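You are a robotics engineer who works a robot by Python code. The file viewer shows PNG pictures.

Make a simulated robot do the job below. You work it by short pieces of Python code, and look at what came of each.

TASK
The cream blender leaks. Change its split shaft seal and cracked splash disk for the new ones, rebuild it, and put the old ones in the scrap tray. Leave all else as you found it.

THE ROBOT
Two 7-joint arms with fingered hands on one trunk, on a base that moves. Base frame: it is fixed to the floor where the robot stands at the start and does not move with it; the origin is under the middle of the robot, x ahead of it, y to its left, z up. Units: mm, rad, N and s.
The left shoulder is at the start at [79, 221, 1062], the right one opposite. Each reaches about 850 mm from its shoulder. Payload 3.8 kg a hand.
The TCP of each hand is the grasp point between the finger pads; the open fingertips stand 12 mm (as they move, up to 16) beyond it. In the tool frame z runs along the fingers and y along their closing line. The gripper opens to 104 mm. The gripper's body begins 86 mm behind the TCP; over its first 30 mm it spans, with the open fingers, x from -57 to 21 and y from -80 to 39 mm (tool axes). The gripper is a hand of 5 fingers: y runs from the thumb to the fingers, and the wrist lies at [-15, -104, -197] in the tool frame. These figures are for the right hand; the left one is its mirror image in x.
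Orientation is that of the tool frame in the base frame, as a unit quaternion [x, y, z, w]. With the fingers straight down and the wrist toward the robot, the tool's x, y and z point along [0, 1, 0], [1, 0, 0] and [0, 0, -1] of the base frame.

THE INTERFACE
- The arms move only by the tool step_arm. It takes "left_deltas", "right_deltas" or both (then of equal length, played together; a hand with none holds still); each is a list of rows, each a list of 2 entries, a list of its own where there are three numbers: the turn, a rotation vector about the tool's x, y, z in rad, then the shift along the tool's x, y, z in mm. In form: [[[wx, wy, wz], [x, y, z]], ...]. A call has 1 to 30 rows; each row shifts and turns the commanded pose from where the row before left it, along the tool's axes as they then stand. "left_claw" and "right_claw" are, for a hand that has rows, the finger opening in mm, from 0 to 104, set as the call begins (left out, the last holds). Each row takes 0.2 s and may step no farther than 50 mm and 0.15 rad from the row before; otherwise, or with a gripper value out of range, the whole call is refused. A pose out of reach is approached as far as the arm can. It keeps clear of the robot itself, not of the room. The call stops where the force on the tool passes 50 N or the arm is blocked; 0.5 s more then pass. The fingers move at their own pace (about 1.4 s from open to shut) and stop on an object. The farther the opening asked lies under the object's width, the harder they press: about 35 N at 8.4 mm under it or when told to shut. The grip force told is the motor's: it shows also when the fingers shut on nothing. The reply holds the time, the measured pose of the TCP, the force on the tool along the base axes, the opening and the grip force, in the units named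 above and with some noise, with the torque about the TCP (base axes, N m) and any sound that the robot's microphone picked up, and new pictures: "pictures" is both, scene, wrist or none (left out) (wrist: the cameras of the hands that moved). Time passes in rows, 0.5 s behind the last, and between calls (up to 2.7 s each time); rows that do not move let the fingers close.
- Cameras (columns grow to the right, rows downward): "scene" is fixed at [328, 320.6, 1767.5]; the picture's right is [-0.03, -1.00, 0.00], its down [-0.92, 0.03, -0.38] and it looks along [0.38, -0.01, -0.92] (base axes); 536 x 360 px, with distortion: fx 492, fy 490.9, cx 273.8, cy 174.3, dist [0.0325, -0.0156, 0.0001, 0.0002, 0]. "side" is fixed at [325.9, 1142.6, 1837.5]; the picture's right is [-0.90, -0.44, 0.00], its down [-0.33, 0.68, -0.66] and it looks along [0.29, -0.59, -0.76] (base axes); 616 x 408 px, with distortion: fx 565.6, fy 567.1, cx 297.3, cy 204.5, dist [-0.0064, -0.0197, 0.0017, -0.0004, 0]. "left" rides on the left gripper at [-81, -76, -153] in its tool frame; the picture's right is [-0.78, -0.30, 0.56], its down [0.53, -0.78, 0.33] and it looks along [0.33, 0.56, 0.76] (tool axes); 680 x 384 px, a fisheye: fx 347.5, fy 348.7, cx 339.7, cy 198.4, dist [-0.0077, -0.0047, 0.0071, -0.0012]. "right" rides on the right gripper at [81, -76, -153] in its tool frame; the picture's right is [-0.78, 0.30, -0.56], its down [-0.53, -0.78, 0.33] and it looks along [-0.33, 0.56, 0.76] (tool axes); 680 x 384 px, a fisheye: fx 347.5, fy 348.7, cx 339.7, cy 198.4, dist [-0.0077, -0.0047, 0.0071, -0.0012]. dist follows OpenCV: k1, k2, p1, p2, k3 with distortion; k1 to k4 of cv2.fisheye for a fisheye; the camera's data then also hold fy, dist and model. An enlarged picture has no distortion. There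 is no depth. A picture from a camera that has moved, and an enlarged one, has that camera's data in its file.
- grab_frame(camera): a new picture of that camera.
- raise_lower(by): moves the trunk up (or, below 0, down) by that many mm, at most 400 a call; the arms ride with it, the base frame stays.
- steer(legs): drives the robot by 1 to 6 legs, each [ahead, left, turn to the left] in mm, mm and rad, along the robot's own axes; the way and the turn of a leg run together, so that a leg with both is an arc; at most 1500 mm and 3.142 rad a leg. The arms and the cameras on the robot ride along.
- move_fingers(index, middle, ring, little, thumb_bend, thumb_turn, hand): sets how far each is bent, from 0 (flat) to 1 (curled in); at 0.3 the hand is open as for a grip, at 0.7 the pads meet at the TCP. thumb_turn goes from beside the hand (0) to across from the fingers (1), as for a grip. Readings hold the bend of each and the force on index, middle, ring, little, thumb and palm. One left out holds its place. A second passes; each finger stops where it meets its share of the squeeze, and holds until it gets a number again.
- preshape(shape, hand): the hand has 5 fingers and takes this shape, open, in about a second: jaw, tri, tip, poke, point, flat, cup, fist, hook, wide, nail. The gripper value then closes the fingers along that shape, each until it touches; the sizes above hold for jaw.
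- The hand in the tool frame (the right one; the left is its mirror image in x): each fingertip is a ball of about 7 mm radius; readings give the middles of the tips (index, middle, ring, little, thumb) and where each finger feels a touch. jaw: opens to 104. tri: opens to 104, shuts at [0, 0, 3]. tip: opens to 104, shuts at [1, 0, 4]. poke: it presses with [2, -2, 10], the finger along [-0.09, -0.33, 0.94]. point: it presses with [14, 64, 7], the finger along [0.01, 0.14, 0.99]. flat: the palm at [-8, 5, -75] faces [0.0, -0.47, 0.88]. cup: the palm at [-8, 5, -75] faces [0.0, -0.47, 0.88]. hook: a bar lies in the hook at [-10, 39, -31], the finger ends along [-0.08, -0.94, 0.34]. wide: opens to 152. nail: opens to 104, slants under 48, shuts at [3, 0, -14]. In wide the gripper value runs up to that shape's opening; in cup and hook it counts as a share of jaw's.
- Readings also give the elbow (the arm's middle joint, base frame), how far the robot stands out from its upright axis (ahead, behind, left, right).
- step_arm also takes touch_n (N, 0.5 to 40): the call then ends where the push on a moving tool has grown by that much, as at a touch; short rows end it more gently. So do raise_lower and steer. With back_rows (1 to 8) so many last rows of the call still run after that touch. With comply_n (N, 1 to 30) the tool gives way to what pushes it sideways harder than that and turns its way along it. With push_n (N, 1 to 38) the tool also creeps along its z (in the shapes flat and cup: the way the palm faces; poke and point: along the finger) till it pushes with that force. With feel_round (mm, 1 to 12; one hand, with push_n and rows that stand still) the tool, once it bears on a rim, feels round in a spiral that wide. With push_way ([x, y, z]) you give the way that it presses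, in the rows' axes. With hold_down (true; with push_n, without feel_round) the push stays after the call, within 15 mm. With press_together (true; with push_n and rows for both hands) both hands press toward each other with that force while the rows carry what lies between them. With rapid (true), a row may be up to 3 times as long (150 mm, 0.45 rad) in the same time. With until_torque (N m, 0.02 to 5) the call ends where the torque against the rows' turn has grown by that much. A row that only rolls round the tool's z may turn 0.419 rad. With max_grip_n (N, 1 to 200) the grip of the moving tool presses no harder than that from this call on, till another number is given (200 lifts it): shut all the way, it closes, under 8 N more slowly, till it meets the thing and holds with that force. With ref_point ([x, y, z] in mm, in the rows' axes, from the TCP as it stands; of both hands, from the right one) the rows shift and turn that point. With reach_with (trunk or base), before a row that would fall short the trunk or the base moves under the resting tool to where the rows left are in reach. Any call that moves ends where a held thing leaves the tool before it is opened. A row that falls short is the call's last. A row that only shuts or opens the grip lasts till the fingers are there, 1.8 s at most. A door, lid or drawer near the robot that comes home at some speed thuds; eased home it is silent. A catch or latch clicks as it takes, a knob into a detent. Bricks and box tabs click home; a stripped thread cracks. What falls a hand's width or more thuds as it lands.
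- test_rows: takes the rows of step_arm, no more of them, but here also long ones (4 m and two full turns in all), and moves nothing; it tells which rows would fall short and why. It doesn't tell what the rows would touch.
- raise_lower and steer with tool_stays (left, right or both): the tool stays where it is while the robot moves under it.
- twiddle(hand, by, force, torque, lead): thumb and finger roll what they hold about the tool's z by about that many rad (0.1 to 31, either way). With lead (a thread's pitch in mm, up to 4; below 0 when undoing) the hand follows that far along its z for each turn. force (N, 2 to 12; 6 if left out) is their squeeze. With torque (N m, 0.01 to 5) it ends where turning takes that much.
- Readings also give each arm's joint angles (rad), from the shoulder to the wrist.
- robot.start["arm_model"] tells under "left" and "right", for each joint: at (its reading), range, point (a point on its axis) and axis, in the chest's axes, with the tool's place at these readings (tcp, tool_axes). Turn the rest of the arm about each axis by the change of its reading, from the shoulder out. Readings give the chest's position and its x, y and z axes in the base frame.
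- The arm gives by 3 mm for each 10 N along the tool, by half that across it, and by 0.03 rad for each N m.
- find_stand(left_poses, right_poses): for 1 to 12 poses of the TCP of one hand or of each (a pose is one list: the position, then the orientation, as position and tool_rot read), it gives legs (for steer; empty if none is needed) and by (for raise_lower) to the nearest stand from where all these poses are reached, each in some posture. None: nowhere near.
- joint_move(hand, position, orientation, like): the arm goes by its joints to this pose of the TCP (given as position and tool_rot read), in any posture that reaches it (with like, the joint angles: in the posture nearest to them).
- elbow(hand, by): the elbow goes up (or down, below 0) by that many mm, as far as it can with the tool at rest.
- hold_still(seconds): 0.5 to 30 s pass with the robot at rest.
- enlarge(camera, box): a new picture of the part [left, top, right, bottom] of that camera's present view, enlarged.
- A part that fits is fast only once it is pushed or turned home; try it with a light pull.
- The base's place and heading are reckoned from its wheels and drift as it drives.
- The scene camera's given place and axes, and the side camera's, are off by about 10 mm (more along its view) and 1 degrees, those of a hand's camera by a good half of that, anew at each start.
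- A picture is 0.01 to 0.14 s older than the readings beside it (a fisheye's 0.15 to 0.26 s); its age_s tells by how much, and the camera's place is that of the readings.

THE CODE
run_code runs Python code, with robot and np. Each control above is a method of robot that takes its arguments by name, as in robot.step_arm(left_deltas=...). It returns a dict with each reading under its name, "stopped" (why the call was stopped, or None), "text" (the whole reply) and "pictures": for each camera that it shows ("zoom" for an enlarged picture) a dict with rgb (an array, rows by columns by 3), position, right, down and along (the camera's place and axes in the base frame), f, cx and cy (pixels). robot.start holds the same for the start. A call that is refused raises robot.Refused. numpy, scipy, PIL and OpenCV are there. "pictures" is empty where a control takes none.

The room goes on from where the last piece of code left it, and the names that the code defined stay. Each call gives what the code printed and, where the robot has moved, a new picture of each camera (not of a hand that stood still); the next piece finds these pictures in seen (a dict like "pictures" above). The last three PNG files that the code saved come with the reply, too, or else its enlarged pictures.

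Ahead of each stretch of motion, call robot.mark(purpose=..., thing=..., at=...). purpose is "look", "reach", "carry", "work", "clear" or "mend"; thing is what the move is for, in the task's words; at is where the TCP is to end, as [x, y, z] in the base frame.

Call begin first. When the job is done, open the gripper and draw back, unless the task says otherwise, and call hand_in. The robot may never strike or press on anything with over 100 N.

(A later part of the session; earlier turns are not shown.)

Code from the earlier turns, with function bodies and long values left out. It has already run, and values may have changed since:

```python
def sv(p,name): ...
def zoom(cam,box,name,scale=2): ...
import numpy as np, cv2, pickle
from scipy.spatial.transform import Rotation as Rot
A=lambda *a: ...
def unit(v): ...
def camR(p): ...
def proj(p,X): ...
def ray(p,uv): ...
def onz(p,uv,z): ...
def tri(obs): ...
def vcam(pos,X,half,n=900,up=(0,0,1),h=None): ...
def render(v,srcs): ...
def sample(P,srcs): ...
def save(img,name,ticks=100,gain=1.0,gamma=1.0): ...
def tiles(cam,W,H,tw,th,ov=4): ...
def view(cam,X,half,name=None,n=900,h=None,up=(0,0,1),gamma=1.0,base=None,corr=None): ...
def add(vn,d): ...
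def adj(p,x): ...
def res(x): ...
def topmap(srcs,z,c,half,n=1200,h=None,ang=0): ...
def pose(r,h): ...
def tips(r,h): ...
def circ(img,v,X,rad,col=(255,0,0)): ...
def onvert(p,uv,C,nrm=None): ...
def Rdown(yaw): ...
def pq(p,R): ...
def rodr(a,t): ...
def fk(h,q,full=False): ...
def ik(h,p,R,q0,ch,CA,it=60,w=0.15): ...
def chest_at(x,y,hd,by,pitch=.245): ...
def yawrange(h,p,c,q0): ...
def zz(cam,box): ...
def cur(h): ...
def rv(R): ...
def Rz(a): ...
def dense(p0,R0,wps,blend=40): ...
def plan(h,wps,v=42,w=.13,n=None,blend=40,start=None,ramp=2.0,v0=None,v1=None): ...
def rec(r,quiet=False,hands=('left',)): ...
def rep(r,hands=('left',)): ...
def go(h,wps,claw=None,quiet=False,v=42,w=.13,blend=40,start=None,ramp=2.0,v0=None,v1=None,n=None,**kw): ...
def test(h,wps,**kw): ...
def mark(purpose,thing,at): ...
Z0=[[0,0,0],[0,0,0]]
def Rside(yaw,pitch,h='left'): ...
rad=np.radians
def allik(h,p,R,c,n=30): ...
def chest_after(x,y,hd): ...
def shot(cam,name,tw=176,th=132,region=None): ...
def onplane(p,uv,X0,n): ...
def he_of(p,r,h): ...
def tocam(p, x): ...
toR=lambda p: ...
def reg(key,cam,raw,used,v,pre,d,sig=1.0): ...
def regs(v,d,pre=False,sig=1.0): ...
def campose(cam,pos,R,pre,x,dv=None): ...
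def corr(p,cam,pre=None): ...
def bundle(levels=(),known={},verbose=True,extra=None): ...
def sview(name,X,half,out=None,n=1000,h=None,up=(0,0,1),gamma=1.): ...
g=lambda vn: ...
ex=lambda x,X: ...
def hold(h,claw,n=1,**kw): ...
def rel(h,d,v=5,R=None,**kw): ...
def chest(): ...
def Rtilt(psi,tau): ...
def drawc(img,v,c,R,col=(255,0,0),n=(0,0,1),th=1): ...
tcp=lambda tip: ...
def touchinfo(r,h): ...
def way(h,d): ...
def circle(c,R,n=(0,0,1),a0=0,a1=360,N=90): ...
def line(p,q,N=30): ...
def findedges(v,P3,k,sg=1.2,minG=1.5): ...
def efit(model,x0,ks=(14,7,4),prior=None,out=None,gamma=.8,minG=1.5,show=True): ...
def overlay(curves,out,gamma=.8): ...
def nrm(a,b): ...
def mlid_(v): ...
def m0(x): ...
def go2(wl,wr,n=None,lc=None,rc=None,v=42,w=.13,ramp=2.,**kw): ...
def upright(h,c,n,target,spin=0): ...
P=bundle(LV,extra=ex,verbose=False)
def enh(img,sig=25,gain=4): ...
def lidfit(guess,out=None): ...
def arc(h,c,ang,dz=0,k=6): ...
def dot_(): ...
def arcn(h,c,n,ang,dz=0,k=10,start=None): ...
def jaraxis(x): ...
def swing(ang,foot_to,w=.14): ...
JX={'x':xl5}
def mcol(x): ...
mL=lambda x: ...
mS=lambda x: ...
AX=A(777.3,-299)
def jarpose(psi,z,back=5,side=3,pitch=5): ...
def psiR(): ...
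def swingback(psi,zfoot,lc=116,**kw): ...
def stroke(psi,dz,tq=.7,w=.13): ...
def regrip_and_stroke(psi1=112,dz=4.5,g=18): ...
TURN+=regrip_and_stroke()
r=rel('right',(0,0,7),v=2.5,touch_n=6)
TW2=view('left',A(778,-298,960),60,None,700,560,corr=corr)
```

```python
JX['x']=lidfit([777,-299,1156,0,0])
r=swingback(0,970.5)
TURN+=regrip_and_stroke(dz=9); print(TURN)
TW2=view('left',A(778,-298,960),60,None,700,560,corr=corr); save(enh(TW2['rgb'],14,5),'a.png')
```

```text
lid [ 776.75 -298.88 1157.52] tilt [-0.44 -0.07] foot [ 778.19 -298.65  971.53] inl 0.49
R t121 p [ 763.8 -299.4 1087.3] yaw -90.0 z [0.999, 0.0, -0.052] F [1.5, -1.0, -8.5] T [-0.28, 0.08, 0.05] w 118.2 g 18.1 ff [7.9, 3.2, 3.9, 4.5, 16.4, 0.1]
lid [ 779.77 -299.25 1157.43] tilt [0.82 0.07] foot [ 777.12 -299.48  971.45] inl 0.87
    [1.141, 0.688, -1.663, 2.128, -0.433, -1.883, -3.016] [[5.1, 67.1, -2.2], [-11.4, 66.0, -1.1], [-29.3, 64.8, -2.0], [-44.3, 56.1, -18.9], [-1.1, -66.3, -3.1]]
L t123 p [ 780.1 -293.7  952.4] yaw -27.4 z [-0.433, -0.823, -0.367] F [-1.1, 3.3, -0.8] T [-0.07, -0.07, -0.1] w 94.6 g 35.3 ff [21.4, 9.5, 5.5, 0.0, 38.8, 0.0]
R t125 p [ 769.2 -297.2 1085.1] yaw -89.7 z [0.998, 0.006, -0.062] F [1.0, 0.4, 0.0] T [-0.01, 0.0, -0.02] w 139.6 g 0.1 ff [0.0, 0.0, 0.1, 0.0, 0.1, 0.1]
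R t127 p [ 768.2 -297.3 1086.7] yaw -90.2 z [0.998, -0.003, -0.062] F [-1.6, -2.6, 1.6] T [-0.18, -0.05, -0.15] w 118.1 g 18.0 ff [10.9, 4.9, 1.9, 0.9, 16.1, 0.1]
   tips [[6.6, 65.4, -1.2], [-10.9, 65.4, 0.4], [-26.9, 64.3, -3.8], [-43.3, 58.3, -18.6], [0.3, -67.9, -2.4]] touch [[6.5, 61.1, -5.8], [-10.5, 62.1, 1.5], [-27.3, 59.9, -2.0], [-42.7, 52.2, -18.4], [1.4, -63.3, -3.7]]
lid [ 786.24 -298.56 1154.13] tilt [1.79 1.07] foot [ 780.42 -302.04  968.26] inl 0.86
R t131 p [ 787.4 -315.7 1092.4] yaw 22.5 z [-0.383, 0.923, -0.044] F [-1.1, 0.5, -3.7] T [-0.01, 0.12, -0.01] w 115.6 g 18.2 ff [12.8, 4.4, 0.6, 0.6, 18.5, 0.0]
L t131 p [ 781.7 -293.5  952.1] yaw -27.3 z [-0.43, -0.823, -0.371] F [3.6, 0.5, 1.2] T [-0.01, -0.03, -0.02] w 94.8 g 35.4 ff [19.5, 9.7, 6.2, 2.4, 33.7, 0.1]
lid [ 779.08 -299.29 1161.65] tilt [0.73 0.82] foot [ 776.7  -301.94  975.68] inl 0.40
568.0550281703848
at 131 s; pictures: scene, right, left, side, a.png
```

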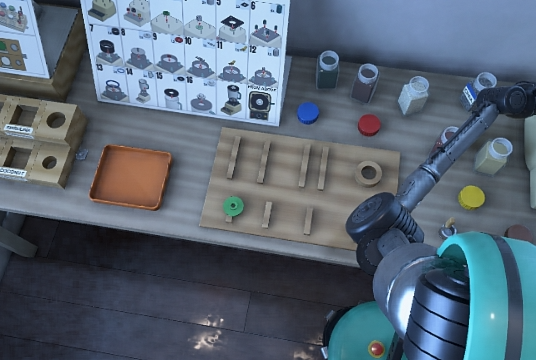

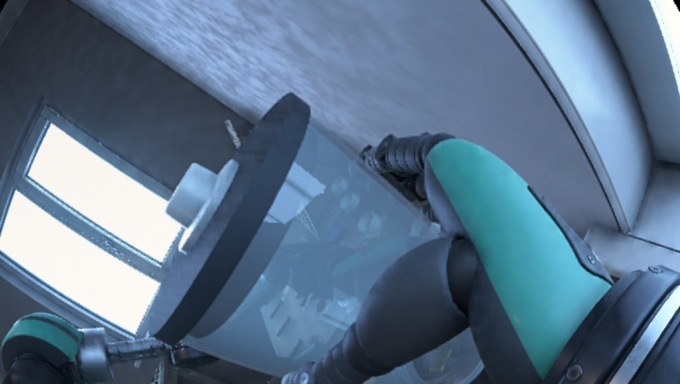

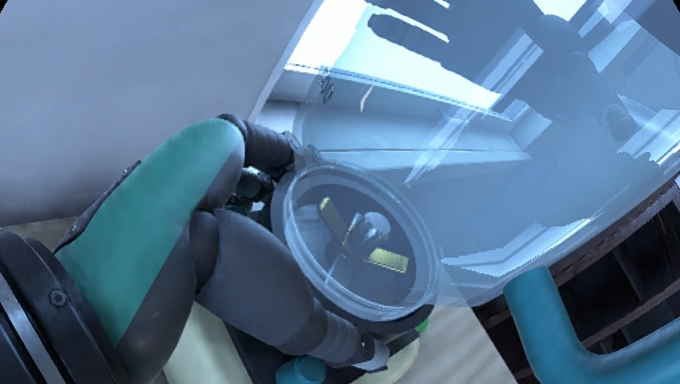

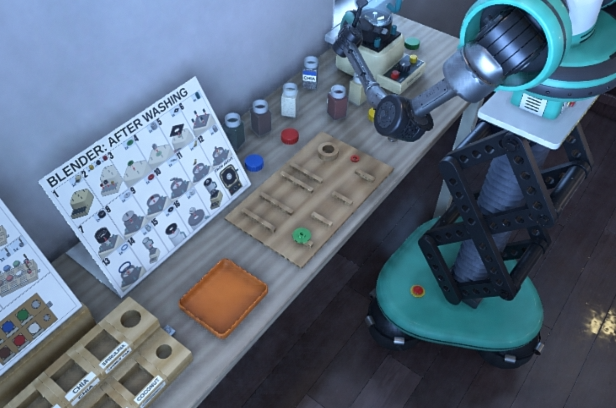

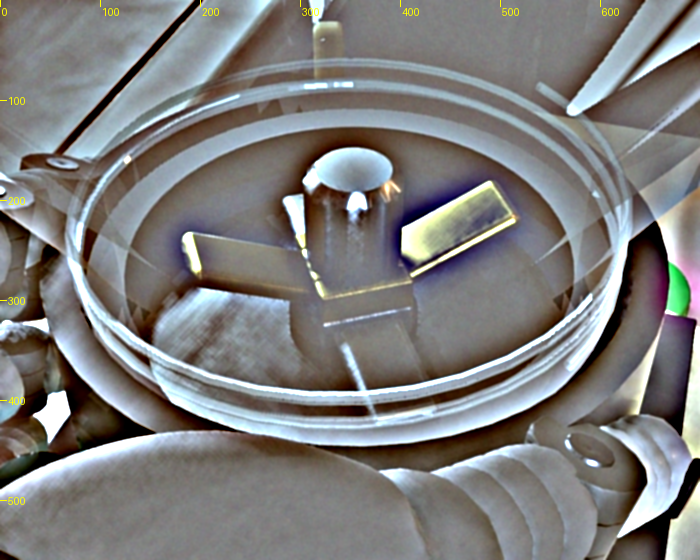

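```python
p,R=cur('right'); mark('reach','blender jar',jarpose(68,1046)[0])
r=go('right',[(p+A(-2,2,-7),None)],v=2.5,ramp=.5,touch_n=3.5)
JX['x']=x=lidfit([777,-299,1156,0,0])
p,R=cur('right'); AXJ=(x[:3]-nrm(*x[3:5])*110)[:2]*.5+AX*.5
def jarpose(psi,z,back=5,side=3,pitch=5,c=None):
    R=Rside(rad(psi),rad(pitch),'right'); a=A(np.cos(rad(psi)),np.sin(rad(psi)),0)
    return A(*(AX if c is None else c),z)-a*back-R[:,1]*side,R
W=[(*jarpose(112-44*t,p[2]+(1046-p[2])*t,17-11*t*t,1*t,3+3*t,AXJ),0) for t in np.linspace(0,1,7)[1:]]
rows=[Z0]*2+plan('right',W,w=.14)
r=rec(robot.step_arm(right_deltas=rows,right_claw=142),hands=('right',)); touchinfo(r,'right')
JX['x']=lidfit([777,-299,1156,0,0],out='a.png')
p,R=cur('right'); x=JX['x']; print('axis in tool',R.T@(x[:3]-nrm(*x[3:5])*(x[2]-p[2])-p),r['right_joint angles'])
PK=A(560,-480)
Wc=[(p+A(0,0,48),R,20),(A(*(PK*.8+AX*.2),p[2]+40),Rside(rad(48),rad(6),'right'),50),(jarpose(42,p[2]-135,6,1,6,PK))]
test('right',Wc+[jarpose(42,p[2]-150,6,1,6,PK),jarpose(42,p[2]-130,90,1,6,PK)])
```

```text
R t132 p [ 786.4 -314.6 1086.9] yaw 22.4 z [-0.382, 0.923, -0.045] F [-1.8, -1.5, -2.0] T [-0.07, 0.13, 0.05] w 115.7 g 17.7 ff [12.7, 4.3, 0.0, 0.1, 17.8, 0.0]
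lid [ 779.79 -295.51 1154.93] tilt [0.61 1.19] foot [ 777.81 -299.37  968.98] inl 0.42
R t135 p [ 775.  -303.8 1048.8] yaw -22.2 z [0.376, 0.921, -0.099] F [-0.2, -0.4, 0.0] T [0.0, -0.02, 0.03] w 141.6 g 0.0 ff [0.0, 0.0, 0.0, 0.0, 0.5, 0.0]
   finger 4 tip [ 697.99 -283.16 1050.25] contact [ 717.65 -322.02 1050.21] dir [ 0.45 -0.89 -0.  ]
lid [ 765.95 -325.2  1149.51] tilt [ 2.36 -0.43] foot [ 758.29 -323.81  963.67] inl 0.31
axis in tool [ -2.31  -4.41 -24.  ] [1.187, 1.166, -1.667, 1.833, -1.993, -0.342, -1.529]
15 every row is in reach
right fingertips at the last pose, as now bent (base frame): [[537.0, -603.0, 925.0], [537.0, -604.0, 908.0], [534.0, -608.0, 893.0], [514.0, -618.0, 878.0], [432.0, -487.0, 919.0]]
at 135 s; pictures: scene, right, side, a.png
```

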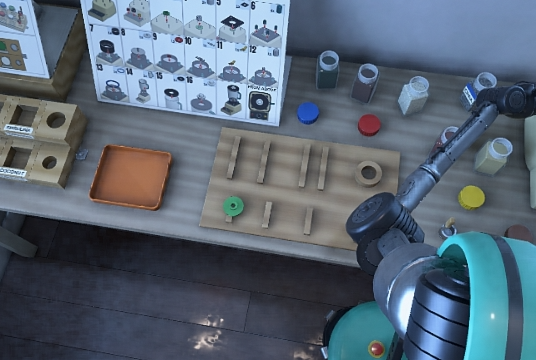

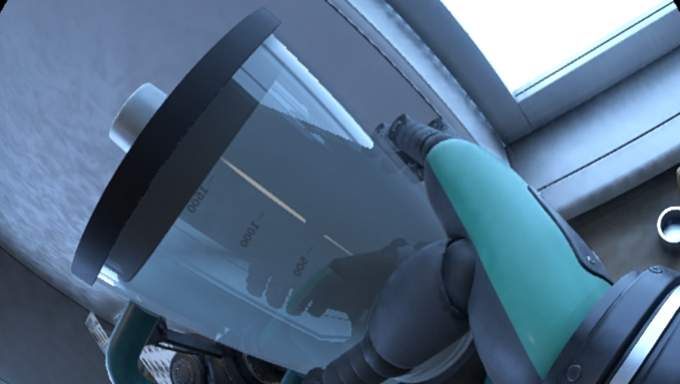

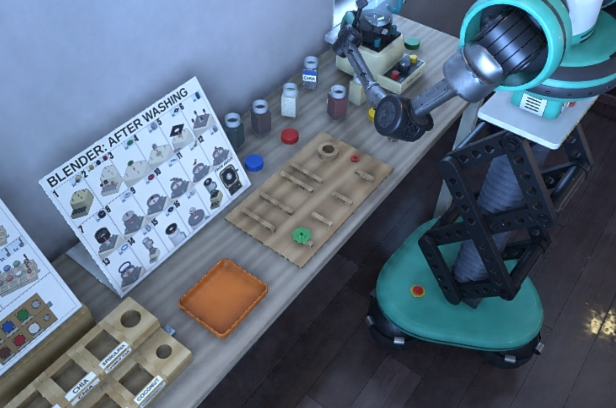

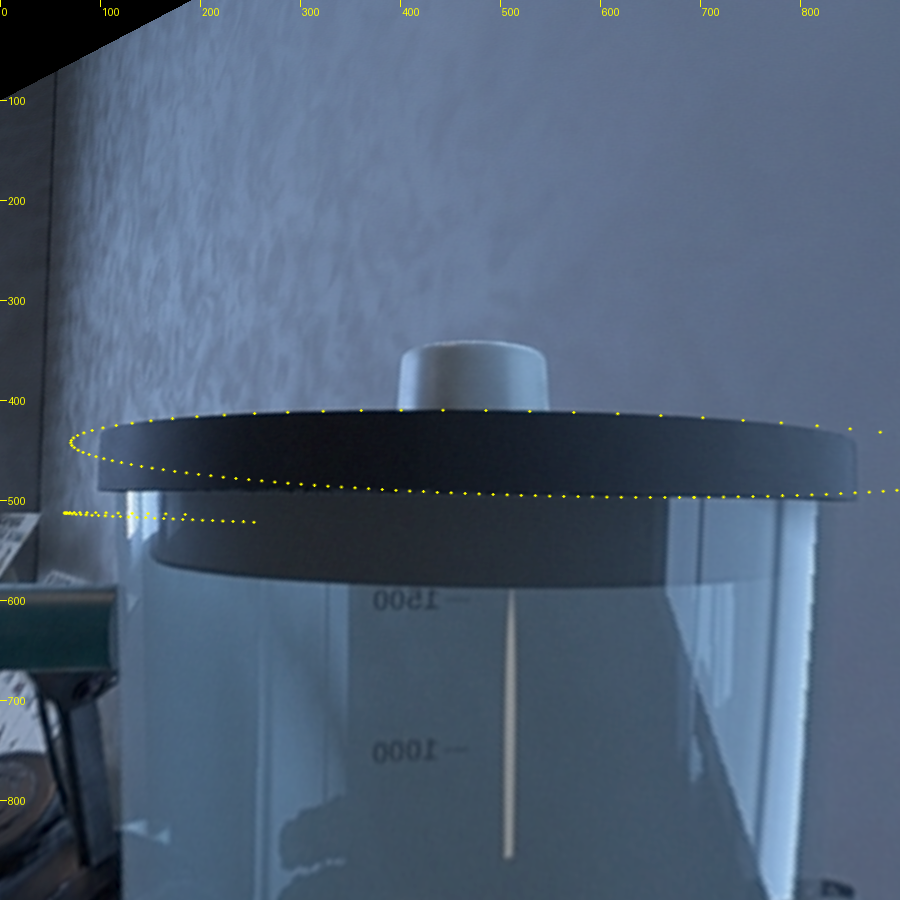

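```python
def revolve(v,c,n,circles=(),sides=()):
    """c: point on the axis, n: axis; circles: (R,h,mode) mode n(ear) f(ar) a(ll); sides: (R0,h0,R1,h1)"""
    n=unit(n); d=v['position']-c; e1=unit(d-n*(d@n)); e2=np.cross(n,e1); D=d@e1; out=[]
    pt=lambda R,h,t: c+n*h+R*(np.outer(np.cos(t),e1)+np.outer(np.sin(t),e2))
    for R,h,m in circles:
        a=np.arccos(R/D)
        t={'n':np.linspace(-a,a,50),'f':np.linspace(a,2*np.pi-a,50),'a':np.linspace(0,2*np.pi,90)}[m] if isinstance(m,str) else np.radians(np.linspace(m[0],m[1],40))
        out.append((v,pt(R,h,t)))
    for sd in sides:
        R0,h0,R1,h1=sd[:4]; a=np.arccos((R0+R1)/2/D)
        for sg in (sd[4:] or (1,-1)): out.append((v,line(pt(R0,h0,A([sg*a]))[0],pt(R1,h1,A([sg*a]))[0],max(5,int(abs(h1-h0)/1.5)))))
    return out
JP=[71.52,9.7,67.9,59.8]
def mjar(v):
    def m(x):
        c=x[:3]; n=nrm(x[3],x[4]); top=(v['position']-c)@n>6; p=x[5:] if len(x)>5 else JP
        return revolve(v,c,n,[(p[0],0,'n'),(p[0],-p[1],'n')]+([(p[0],0,'f')] if TOPV[0] else []),[(p[0],-1,p[0],-p[1]+1),(p[2],-16,p[3],-120)])
    return m
TOPV=[True]
vj=sview('r3',A(777,-299,1100),120,None,900); xx=efit(mjar(vj),[*AX,1147,0,0,*JP],ks=(12,6,3),prior=[1,1,5,.002,.002,1,1,2,2]); JP=list(xx[5:])
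def lidfit(guess,out=None):
    g=A(guess[:5]); v=view('right',g[:3]-A(0,0,45),125,None,1000,corr=corr); best=None; TOPV[0]=v['position'][2]-g[2]>10
    for dz in (0,5,-5):
        x=efit(mjar(v),g+A(0,0,dz,0,0),ks=(30,15,8,4),prior=[9,9,9,.1,.1],show=False,minG=1)
        sc=np.mean(np.concatenate([(lambda e,n,ok:(np.abs(((proj(v,P3)-e)*n).sum(1))<1.2)&ok)(*findedges(v,P3,4,minG=1)) for _,P3 in mjar(v)(x)]))
        if best is None or sc>best[0]: best=(sc,x)
    x=best[1]
    if out: overlay(mjar(v)(x),out)
    p,R=cur('right'); n=nrm(*x[3:5])
    print('lid',x[:3],'tilt',np.degrees(x[3:5]),'foot',x[:3]-n*186,'inl %.2f'%best[0],'in tool',(R.T@(x[:3]-n*(x[2]-p[2])-p))[1:]); return x
JX['x']=lidfit([777,-299,1155,0,0])
p,R=cur('right')
r=rec(robot.step_arm(right_deltas=[[[0,0,0],[0,-4,-3]],Z0]),hands=('right',))
r=hold('right',95,max_grip_n=32)
JX['x']=lidfit([777,-299,1155,0,0],out='a.png')
```

```text
Traceback (most recent call last):
  File "code73", line 21, in <module>
    vj=sview('r3',A(777,-299,1100),120,None,900); xx=efit(mjar(vj),[*AX,1147,0,0,*JP],ks=(12,6,3),prior=[1,1,5,.002,.002,1,1,2,2]); JP=list(xx[5:])
                                                     ~~~~^^^^^^^^^^^^^^^^^^^^^^^^^^^^^^^^^^^^^^^^^^^^^^^^^^^^^^^^^^^^^^^^^^^^^^^^^
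ValueError: operands could not be broadcast together with shapes (50,2) (5,2)
at 135 s; pictures: none, as the robot has not moved
```

```python
def revolve(v,c,n,circles=(),sides=()):
    """c: point on the axis, n: axis; circles: (R,h,mode) mode n(ear) f(ar) a(ll) or (deg0,deg1) from the camera's side; sides: (R0,h0,R1,h1,N[,sign])"""
    n=unit(n); d=v['position']-c; e1=unit(d-n*(d@n)); e2=np.cross(n,e1); D=d@e1; out=[]
    pt=lambda R,h,t: c+n*h+R*(np.outer(np.cos(t),e1)+np.outer(np.sin(t),e2))
    for R,h,m in circles:
        a=np.arccos(np.clip(R/D,-1,1))
        t={'n':np.linspace(-a,a,50),'f':np.linspace(a,2*np.pi-a,50),'a':np.linspace(0,2*np.pi,90)}[m] if isinstance(m,str) else np.radians(np.linspace(m[0],m[1],40))
        out.append((v,pt(R,h,t)))
    for sd in sides:
        R0,h0,R1,h1,N=sd[:5]; a=np.arccos(np.clip((R0+R1)/2/D,-1,1))
        for sg in (sd[5:] or (1,-1)): out.append((v,line(pt(R0,h0,A([sg*a]))[0],pt(R1,h1,A([sg*a]))[0],N)))
    return out
def mjar(v):
    def m(x):
        c=x[:3]; n=nrm(x[3],x[4]); p=x[5:] if len(x)>5 else JP
        return revolve(v,c,n,[(p[0],0,'n'),(p[0],-p[1],'n')]+([(p[0],0,'f')] if TOPV[0] else []),[(p[0],-1,p[0],-p[1]+1,10),(p[2],-16,p[3],-120,40)])
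    return m
xx=efit(mjar(vj),[*AX,1147,0,0,*JP],ks=(12,6,3),prior=[1,1,5,.002,.002,1,1,2,2]); JP=list(xx[5:])
def lidfit(guess,out=None):
    g=A(guess[:5]); v=view('right',g[:3]-A(0,0,45),125,None,1000,corr=corr); best=None; TOPV[0]=v['position'][2]-g[2]>10
    for dz in (0,5,-5):
        x=efit(mjar(v),g+A(0,0,dz,0,0),ks=(30,15,8,4),prior=[9,9,9,.1,.1],show=False,minG=1)
        sc=np.mean(np.concatenate([(lambda e,n,ok:(np.abs(((proj(v,P3)-e)*n).sum(1))<1.2)&ok)(*findedges(v,P3,4,minG=1)) for _,P3 in mjar(v)(x)]))
        if best is None or sc>best[0]: best=(sc,x)
    x=best[1]
    if out: overlay(mjar(v)(x),out)
    p,R=cur('right'); n=nrm(*x[3:5])
    print('lid',x[:3],'tilt',np.degrees(x[3:5]),'foot',x[:3]-n*186,'inl %.2f'%best[0],'in tool',(R.T@(x[:3]-n*(x[2]-p[2])-p))[1:]); return x
JX['x']=lidfit([777,-299,1155,0,0])
r=rec(robot.step_arm(right_deltas=[[[0,0,0],[0,-4,-3]],Z0]),hands=('right',))
r=hold('right',95,max_grip_n=32)
JX['x']=lidfit([777,-299,1155,0,0],out='a.png')
```

```text
fit [ 777.49 -298.64 1148.63   -0.      0.     71.59    9.75   66.28   60.75] n 254 med 0.13 inl 0.93
lid [ 778.27 -301.58 1155.54] tilt [ 0.03 -0.97] foot [ 778.18 -298.44  969.56] inl 0.56 in tool [1.46 4.92]
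R t136 p [ 770.3 -303.4 1047. ] yaw -22.2 z [0.375, 0.922, -0.098] F [-0.3, -0.3, -0.3] T [0.01, -0.02, -0.02] w 141.6 g 0.1 ff [0.0, 0.0, 0.1, 0.1, 0.0, 0.0]
R t137 p [ 770.7 -305.7 1046.8] yaw -22.4 z [0.381, 0.92, -0.096] F [3.9, -2.5, 0.4] T [-0.05, -0.28, -0.12] w 120.1 g 32.0 ff [17.4, 9.7, 4.1, 0.0, 25.2, 0.0]
   tips [[5.4, 65.8, -2.2], [-10.7, 66.2, -0.1], [-25.9, 65.3, -3.2], [-43.0, 58.9, -19.9], [-0.2, -65.2, -2.2]] touch [[6.6, 61.9, -6.2], [-10.5, 61.3, 0.2], [-26.5, 60.4, -2.6], None, [-0.1, -60.9, -1.0]]
lid [ 776.37 -296.49 1154.08] tilt [0.61 2.24] foot [ 774.4  -303.76  968.23] inl 0.57 in tool [2.28 6.33]
at 137 s; pictures: scene, right, side, a.png
```

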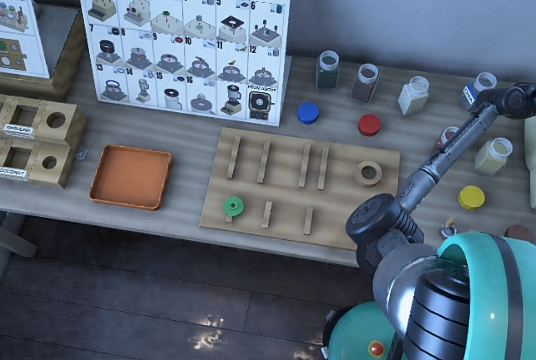

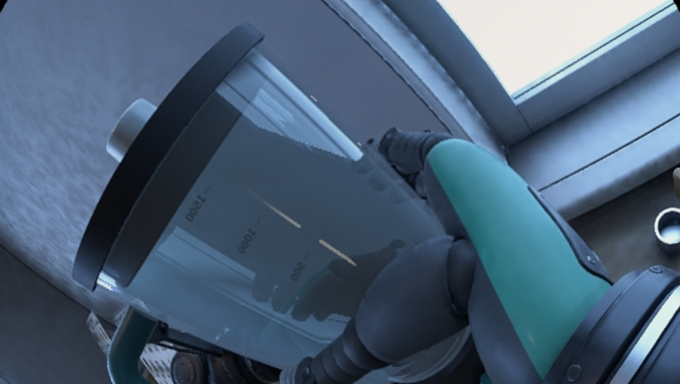

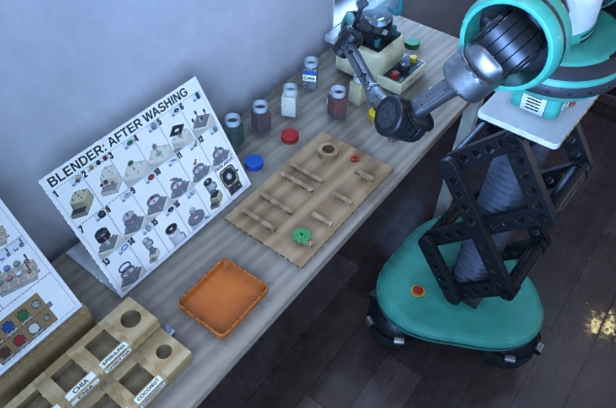

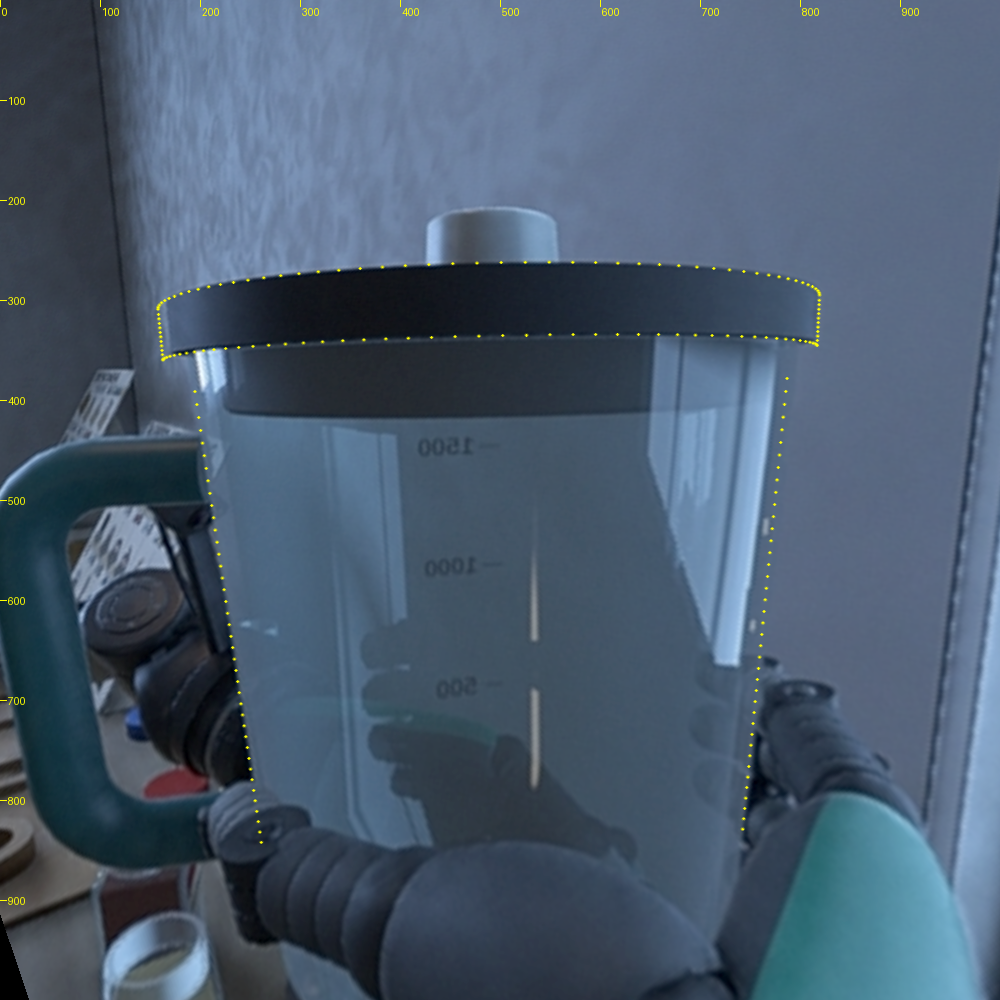

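```python
print(P['bFR'])
pp,Rp=jarpose(42,918,7,1,5.5,PK); mark('carry','blender jar',pp-A(0,0,20))
r=rel('right',(1,0,15),v=5,touch_n=10)
if not r['stopped']:
    p,R=cur('right')
    r=go('right',[(p+A(0,0,34),R,20),(A(*(PK*.8+AX*.2),p[2]+25),Rside(rad(48),rad(5.5),'right'),50),(pp,Rp)],v=34,ramp=2.5)
    JX['x']=lidfit([*PK,1025,0,0],out='a.png'); print(r['right_fingertips'])
```

```text
[778.54  53.07 803.43]
R t139 p [ 771.5 -304.6 1059.2] yaw -22.3 z [0.378, 0.921, -0.101] F [2.9, -1.0, -6.0] T [-0.13, -0.26, -0.01] w 115.1 g 32.3 ff [17.9, 9.8, 4.8, 1.1, 30.5, 0.0]
R t142 p [ 553.6 -484.1  922.1] yaw -47.7 z [0.735, 0.67, -0.105] F [-0.1, 0.5, -4.6] T [-0.08, 0.04, 0.0] w 113.8 g 31.6 ff [17.3, 8.0, 5.7, 5.1, 35.0, 0.1]
lid [ 563.78 -472.8  1025.98] tilt [3.31 2.98] foot [ 553.06 -482.45  840.54] inl 0.61 in tool [-1.55  7.01]
[[4.8, 66.6, -2.7], [-12.1, 64.6, 0.2], [-28.5, 63.4, -1.7], [-43.8, 56.5, -19.0], [-0.2, -65.1, -1.6]]
at 142 s; pictures: scene, right, side, a.png
```

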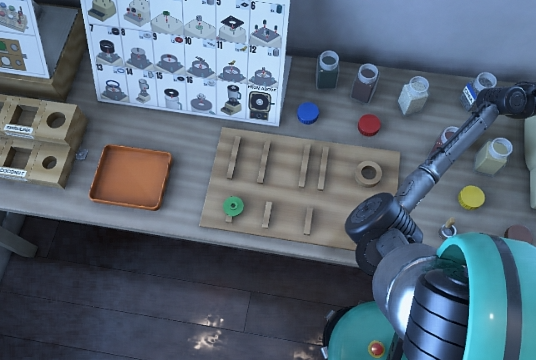

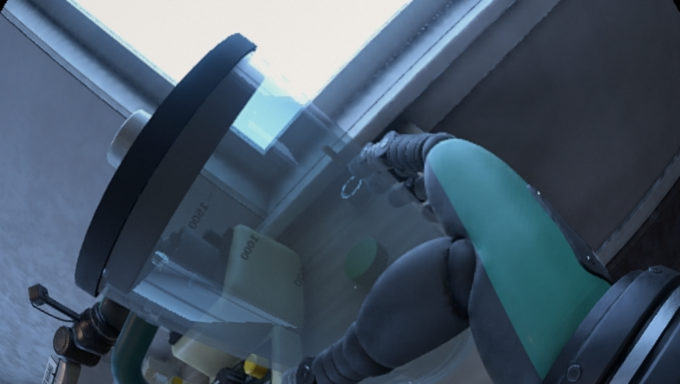

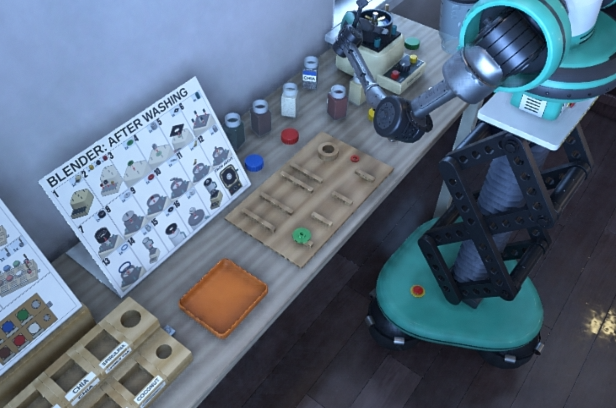

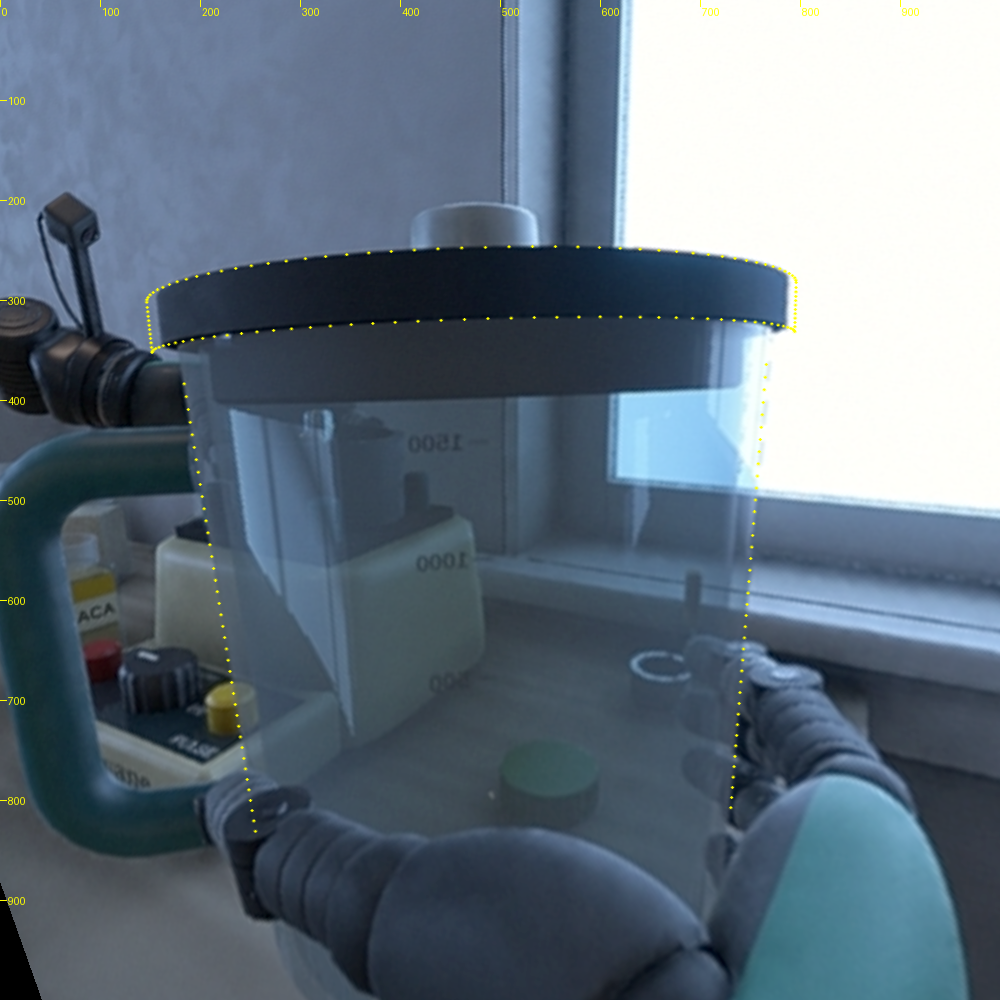

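```python
x=JX['x']; c,n=jaraxis(x); pu,Ru=upright('right',c,n,(*PK,c[2]-12))
r=go('right',[(pu,Ru)],v=8,w=.05,ramp=1)
r=rel('right',(0,0,-25),v=3,touch_n=5)
JX['x']=lidfit([*PK,1005,0,0]); JPUT=cur('right'); dot_()
```

```text
R t143 p [ 555.4 -485.9  909.7] yaw -47.8 z [0.74, 0.672, -0.028] F [-0.5, 0.1, -5.5] T [-0.05, 0.04, -0.04] w 113.8 g 31.9 ff [17.2, 8.0, 5.6, 5.0, 34.7, 0.0]
R t145 p [ 553.5 -485.2  891.5] yaw -47.9 z [0.742, 0.67, -0.029] F [0.9, -0.4, -3.8] T [-0.14, -0.02, 0.01] w 114.0 g 31.9 ff [16.4, 7.4, 5.8, 6.5, 34.3, 0.0]
   stopped: stopped in row 9 (right hand): the force on the tool changed by as much as was asked; the commanded pose now lies on the row's line, as far along as the tool got []
lid [ 561.12 -479.8   999.01] tilt [ 0.77 -0.31] foot [ 558.62 -478.8   813.03] inl 0.52 in tool [-0.3   8.59]
at 145 s; pictures: scene, right, side, z.png
```

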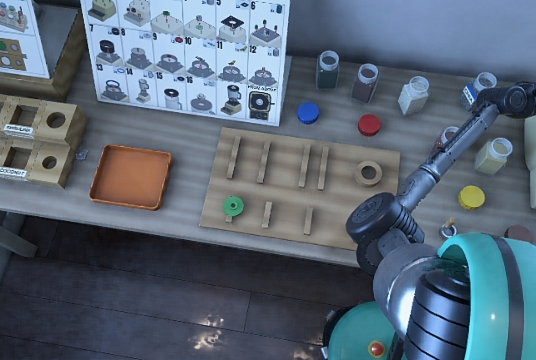

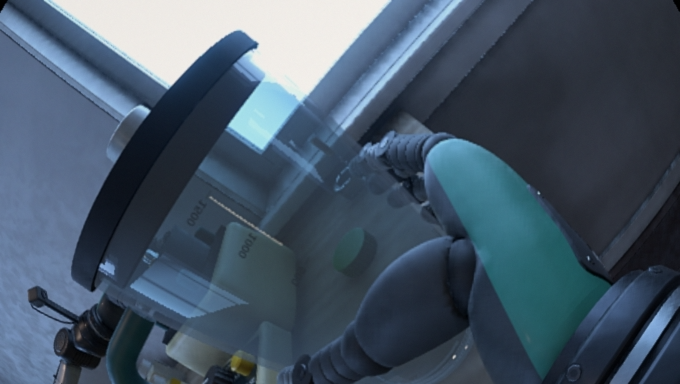

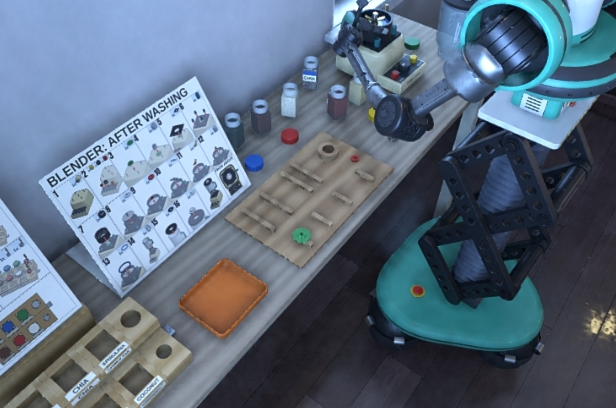

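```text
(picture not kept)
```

```python
p,R=cur('right'); a=unit(R[:,2]*A(1,1,0))
ROBS=Rtilt(rad(50),rad(15)); POBS=A(757,-455,955)
W=[(p-a*88+A(0,0,10),R,35),(p-a*75+A(0,0,170),R,70),(A(690,-520,1090),ROBS,60),(POBS,ROBS)]
test('right',W); 
mark('clear','blender jar',POBS)
r=rec(robot.step_arm(right_deltas=plan('right',[(p+A(0,0,-2),None)],n=1)+[Z0]*2,right_claw=150),hands=('right',))
JX['x']=lidfit([*PK,999,0,0]); JPARK=JX['x'].copy(); dot_()
def simpath(h,W,**kw):
    p,R=cur(h); out=[(p,R)]
    for w_,s_ in plan(h,W,**kw):
        p=p+R@A(s_); R=R@Rot.from_rotvec(w_).as_matrix(); out.append((p,R))
    return out
HP=A([[0,-84,-15],[0,-50,-55],[6,82,-13],[-45,77,-38],[-58,10,-75],[24,30,-60],[-15,-104,-197],[81,-76,-153]])
for p_,R_ in simpath('right',W)[::2]:
    X=p_+HP@R_.T; d=np.hypot(*(X[:,:2]-PK).T); print(p_.round(),np.round(np.maximum(d-72,X[:,2]-1020)))
```

```text
27 every row is in reach
right fingertips at the last pose, as now bent (base frame): [[794.0, -403.0, 976.0], [807.0, -414.0, 974.0], [818.0, -427.0, 976.0], [822.0, -446.0, 989.0], [717.0, -503.0, 941.0]]
R t146 p [ 554.5 -484.3  889.5] yaw -47.9 z [0.742, 0.67, -0.026] F [0.2, -0.6, -0.2] T [0.01, 0.0, 0.0] w 146.7 g 0.0 ff [0.0, 0.0, 0.1, 0.1, 0.0, 0.1]
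lid [ 561.77 -474.85  997.69] tilt [0.63 1.22] foot [ 559.73 -478.8   811.74] inl 0.53 in tool [-1.23  9.3 ]
[ 554. -484.  890.] [ 15.   8.  12.  17.  12.   1. 157. 103.]
[ 524. -512.  895.] [ 33.  43.  30.  44.  53.  39. 195. 141.]
[ 491. -542.  948.] [ 65.  84.  61.  80.  97.  83. 236. 183.]
[ 503. -537. 1030.] [ 53.  71.  55.  72.  86.  72. 224. 170.]
[ 526. -534. 1057.] [ 35.  52.  54.  68.  75.  71. 205. 147.]
[ 543. -532. 1066.] [ 27.  47.  77.  68.  73.  92. 194. 140.]
[ 565. -530. 1071.] [ 25.  55.  93.  70.  72. 107. 179. 152.]
[ 589. -528. 1075.] [ 25.  63. 104.  80.  74. 119. 163. 162.]
[ 614. -526. 1079.] [ 29.  73. 110.  98.  84. 128. 147. 172.]
[ 638. -524. 1082.] [ 36.  84. 112. 112. 106. 133. 169. 181.]
[ 660. -521. 1082.] [ 43.  92. 106. 117. 123. 132. 197. 186.]
[ 678. -516. 1077.] [ 49.  96.  93. 123. 131. 123. 218. 185.]
[ 723. -488. 1023.] [ 59.  63. 142. 167. 136.  82. 167. 131.]
[ 753. -459.  964.] [ 73.  83. 179. 200. 160. 117. 107.  72.]
at 146 s; pictures: scene, right, side, z.png
```

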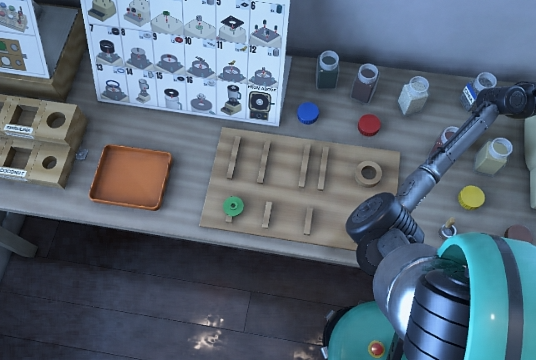

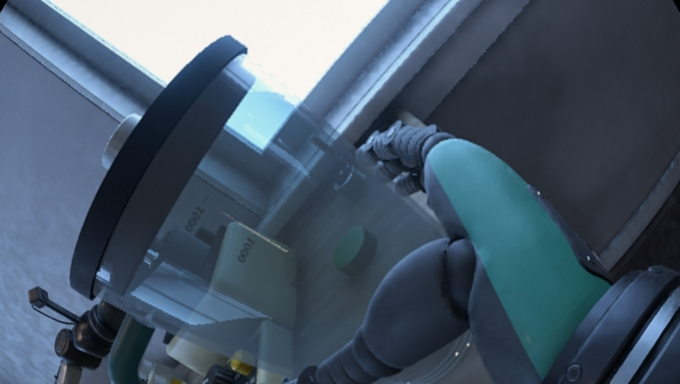

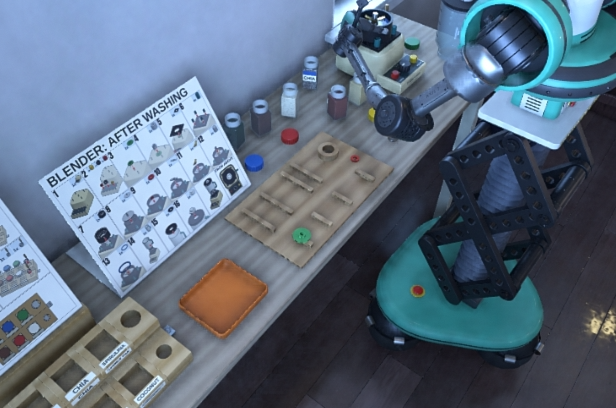

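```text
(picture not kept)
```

```python
p,R=cur('right')
W=[(p-a*88+A(0,0,10),R,35),(p-a*75+A(0,0,180),R,70),(A(690,-520,1095),ROBS,60),(POBS,ROBS)]
rows=plan('right',W,v=45,w=.14); print(len(rows))
r=rec(robot.step_arm(right_deltas=rows[:7]),quiet=True)
r=rec(robot.step_arm(right_deltas=rows[7:],right_claw=10),hands=('right','left')); print(r['right_joint angles'],tips(r,'right'))
shot('right','r7',tw=150,th=110,region=(150,30,400,240))
u8=sview('r7',A(777,-299,935),105,'a.png',1100,gamma=.8)
u9=view('left',A(777,-299,950),62,'b.png',1000,corr=corr,gamma=.8)
```

```text
26
R t153 p [ 756.7 -455.4  955.1] yaw 50.1 z [0.17, 0.202, -0.965] F [0.6, 0.8, -0.6] T [-0.01, 0.01, 0.01] w 9.7 g 0.1 ff [0.0, 0.0, 0.0, 0.0, 0.0, 0.0]
L t153 p [ 781.3 -294.1  950.6] yaw -27.5 z [-0.433, -0.821, -0.372] F [2.3, 2.1, 0.4] T [0.01, 0.0, 0.01] w 95.4 g 35.1 ff [16.9, 9.9, 6.0, 0.0, 31.9, 0.0]
[-1.061, 2.435, 0.241, 1.353, -2.58, -0.792, -2.082] [[ 760.4  -441.45  953.9 ]
 [ 773.43 -453.15  954.69]
 [ 785.26 -462.55  956.78]
 [ 795.67 -474.7   970.27]
 [ 749.76 -464.81  948.49]]
at 153 s; pictures: scene, right, side, a.png, b.png
```

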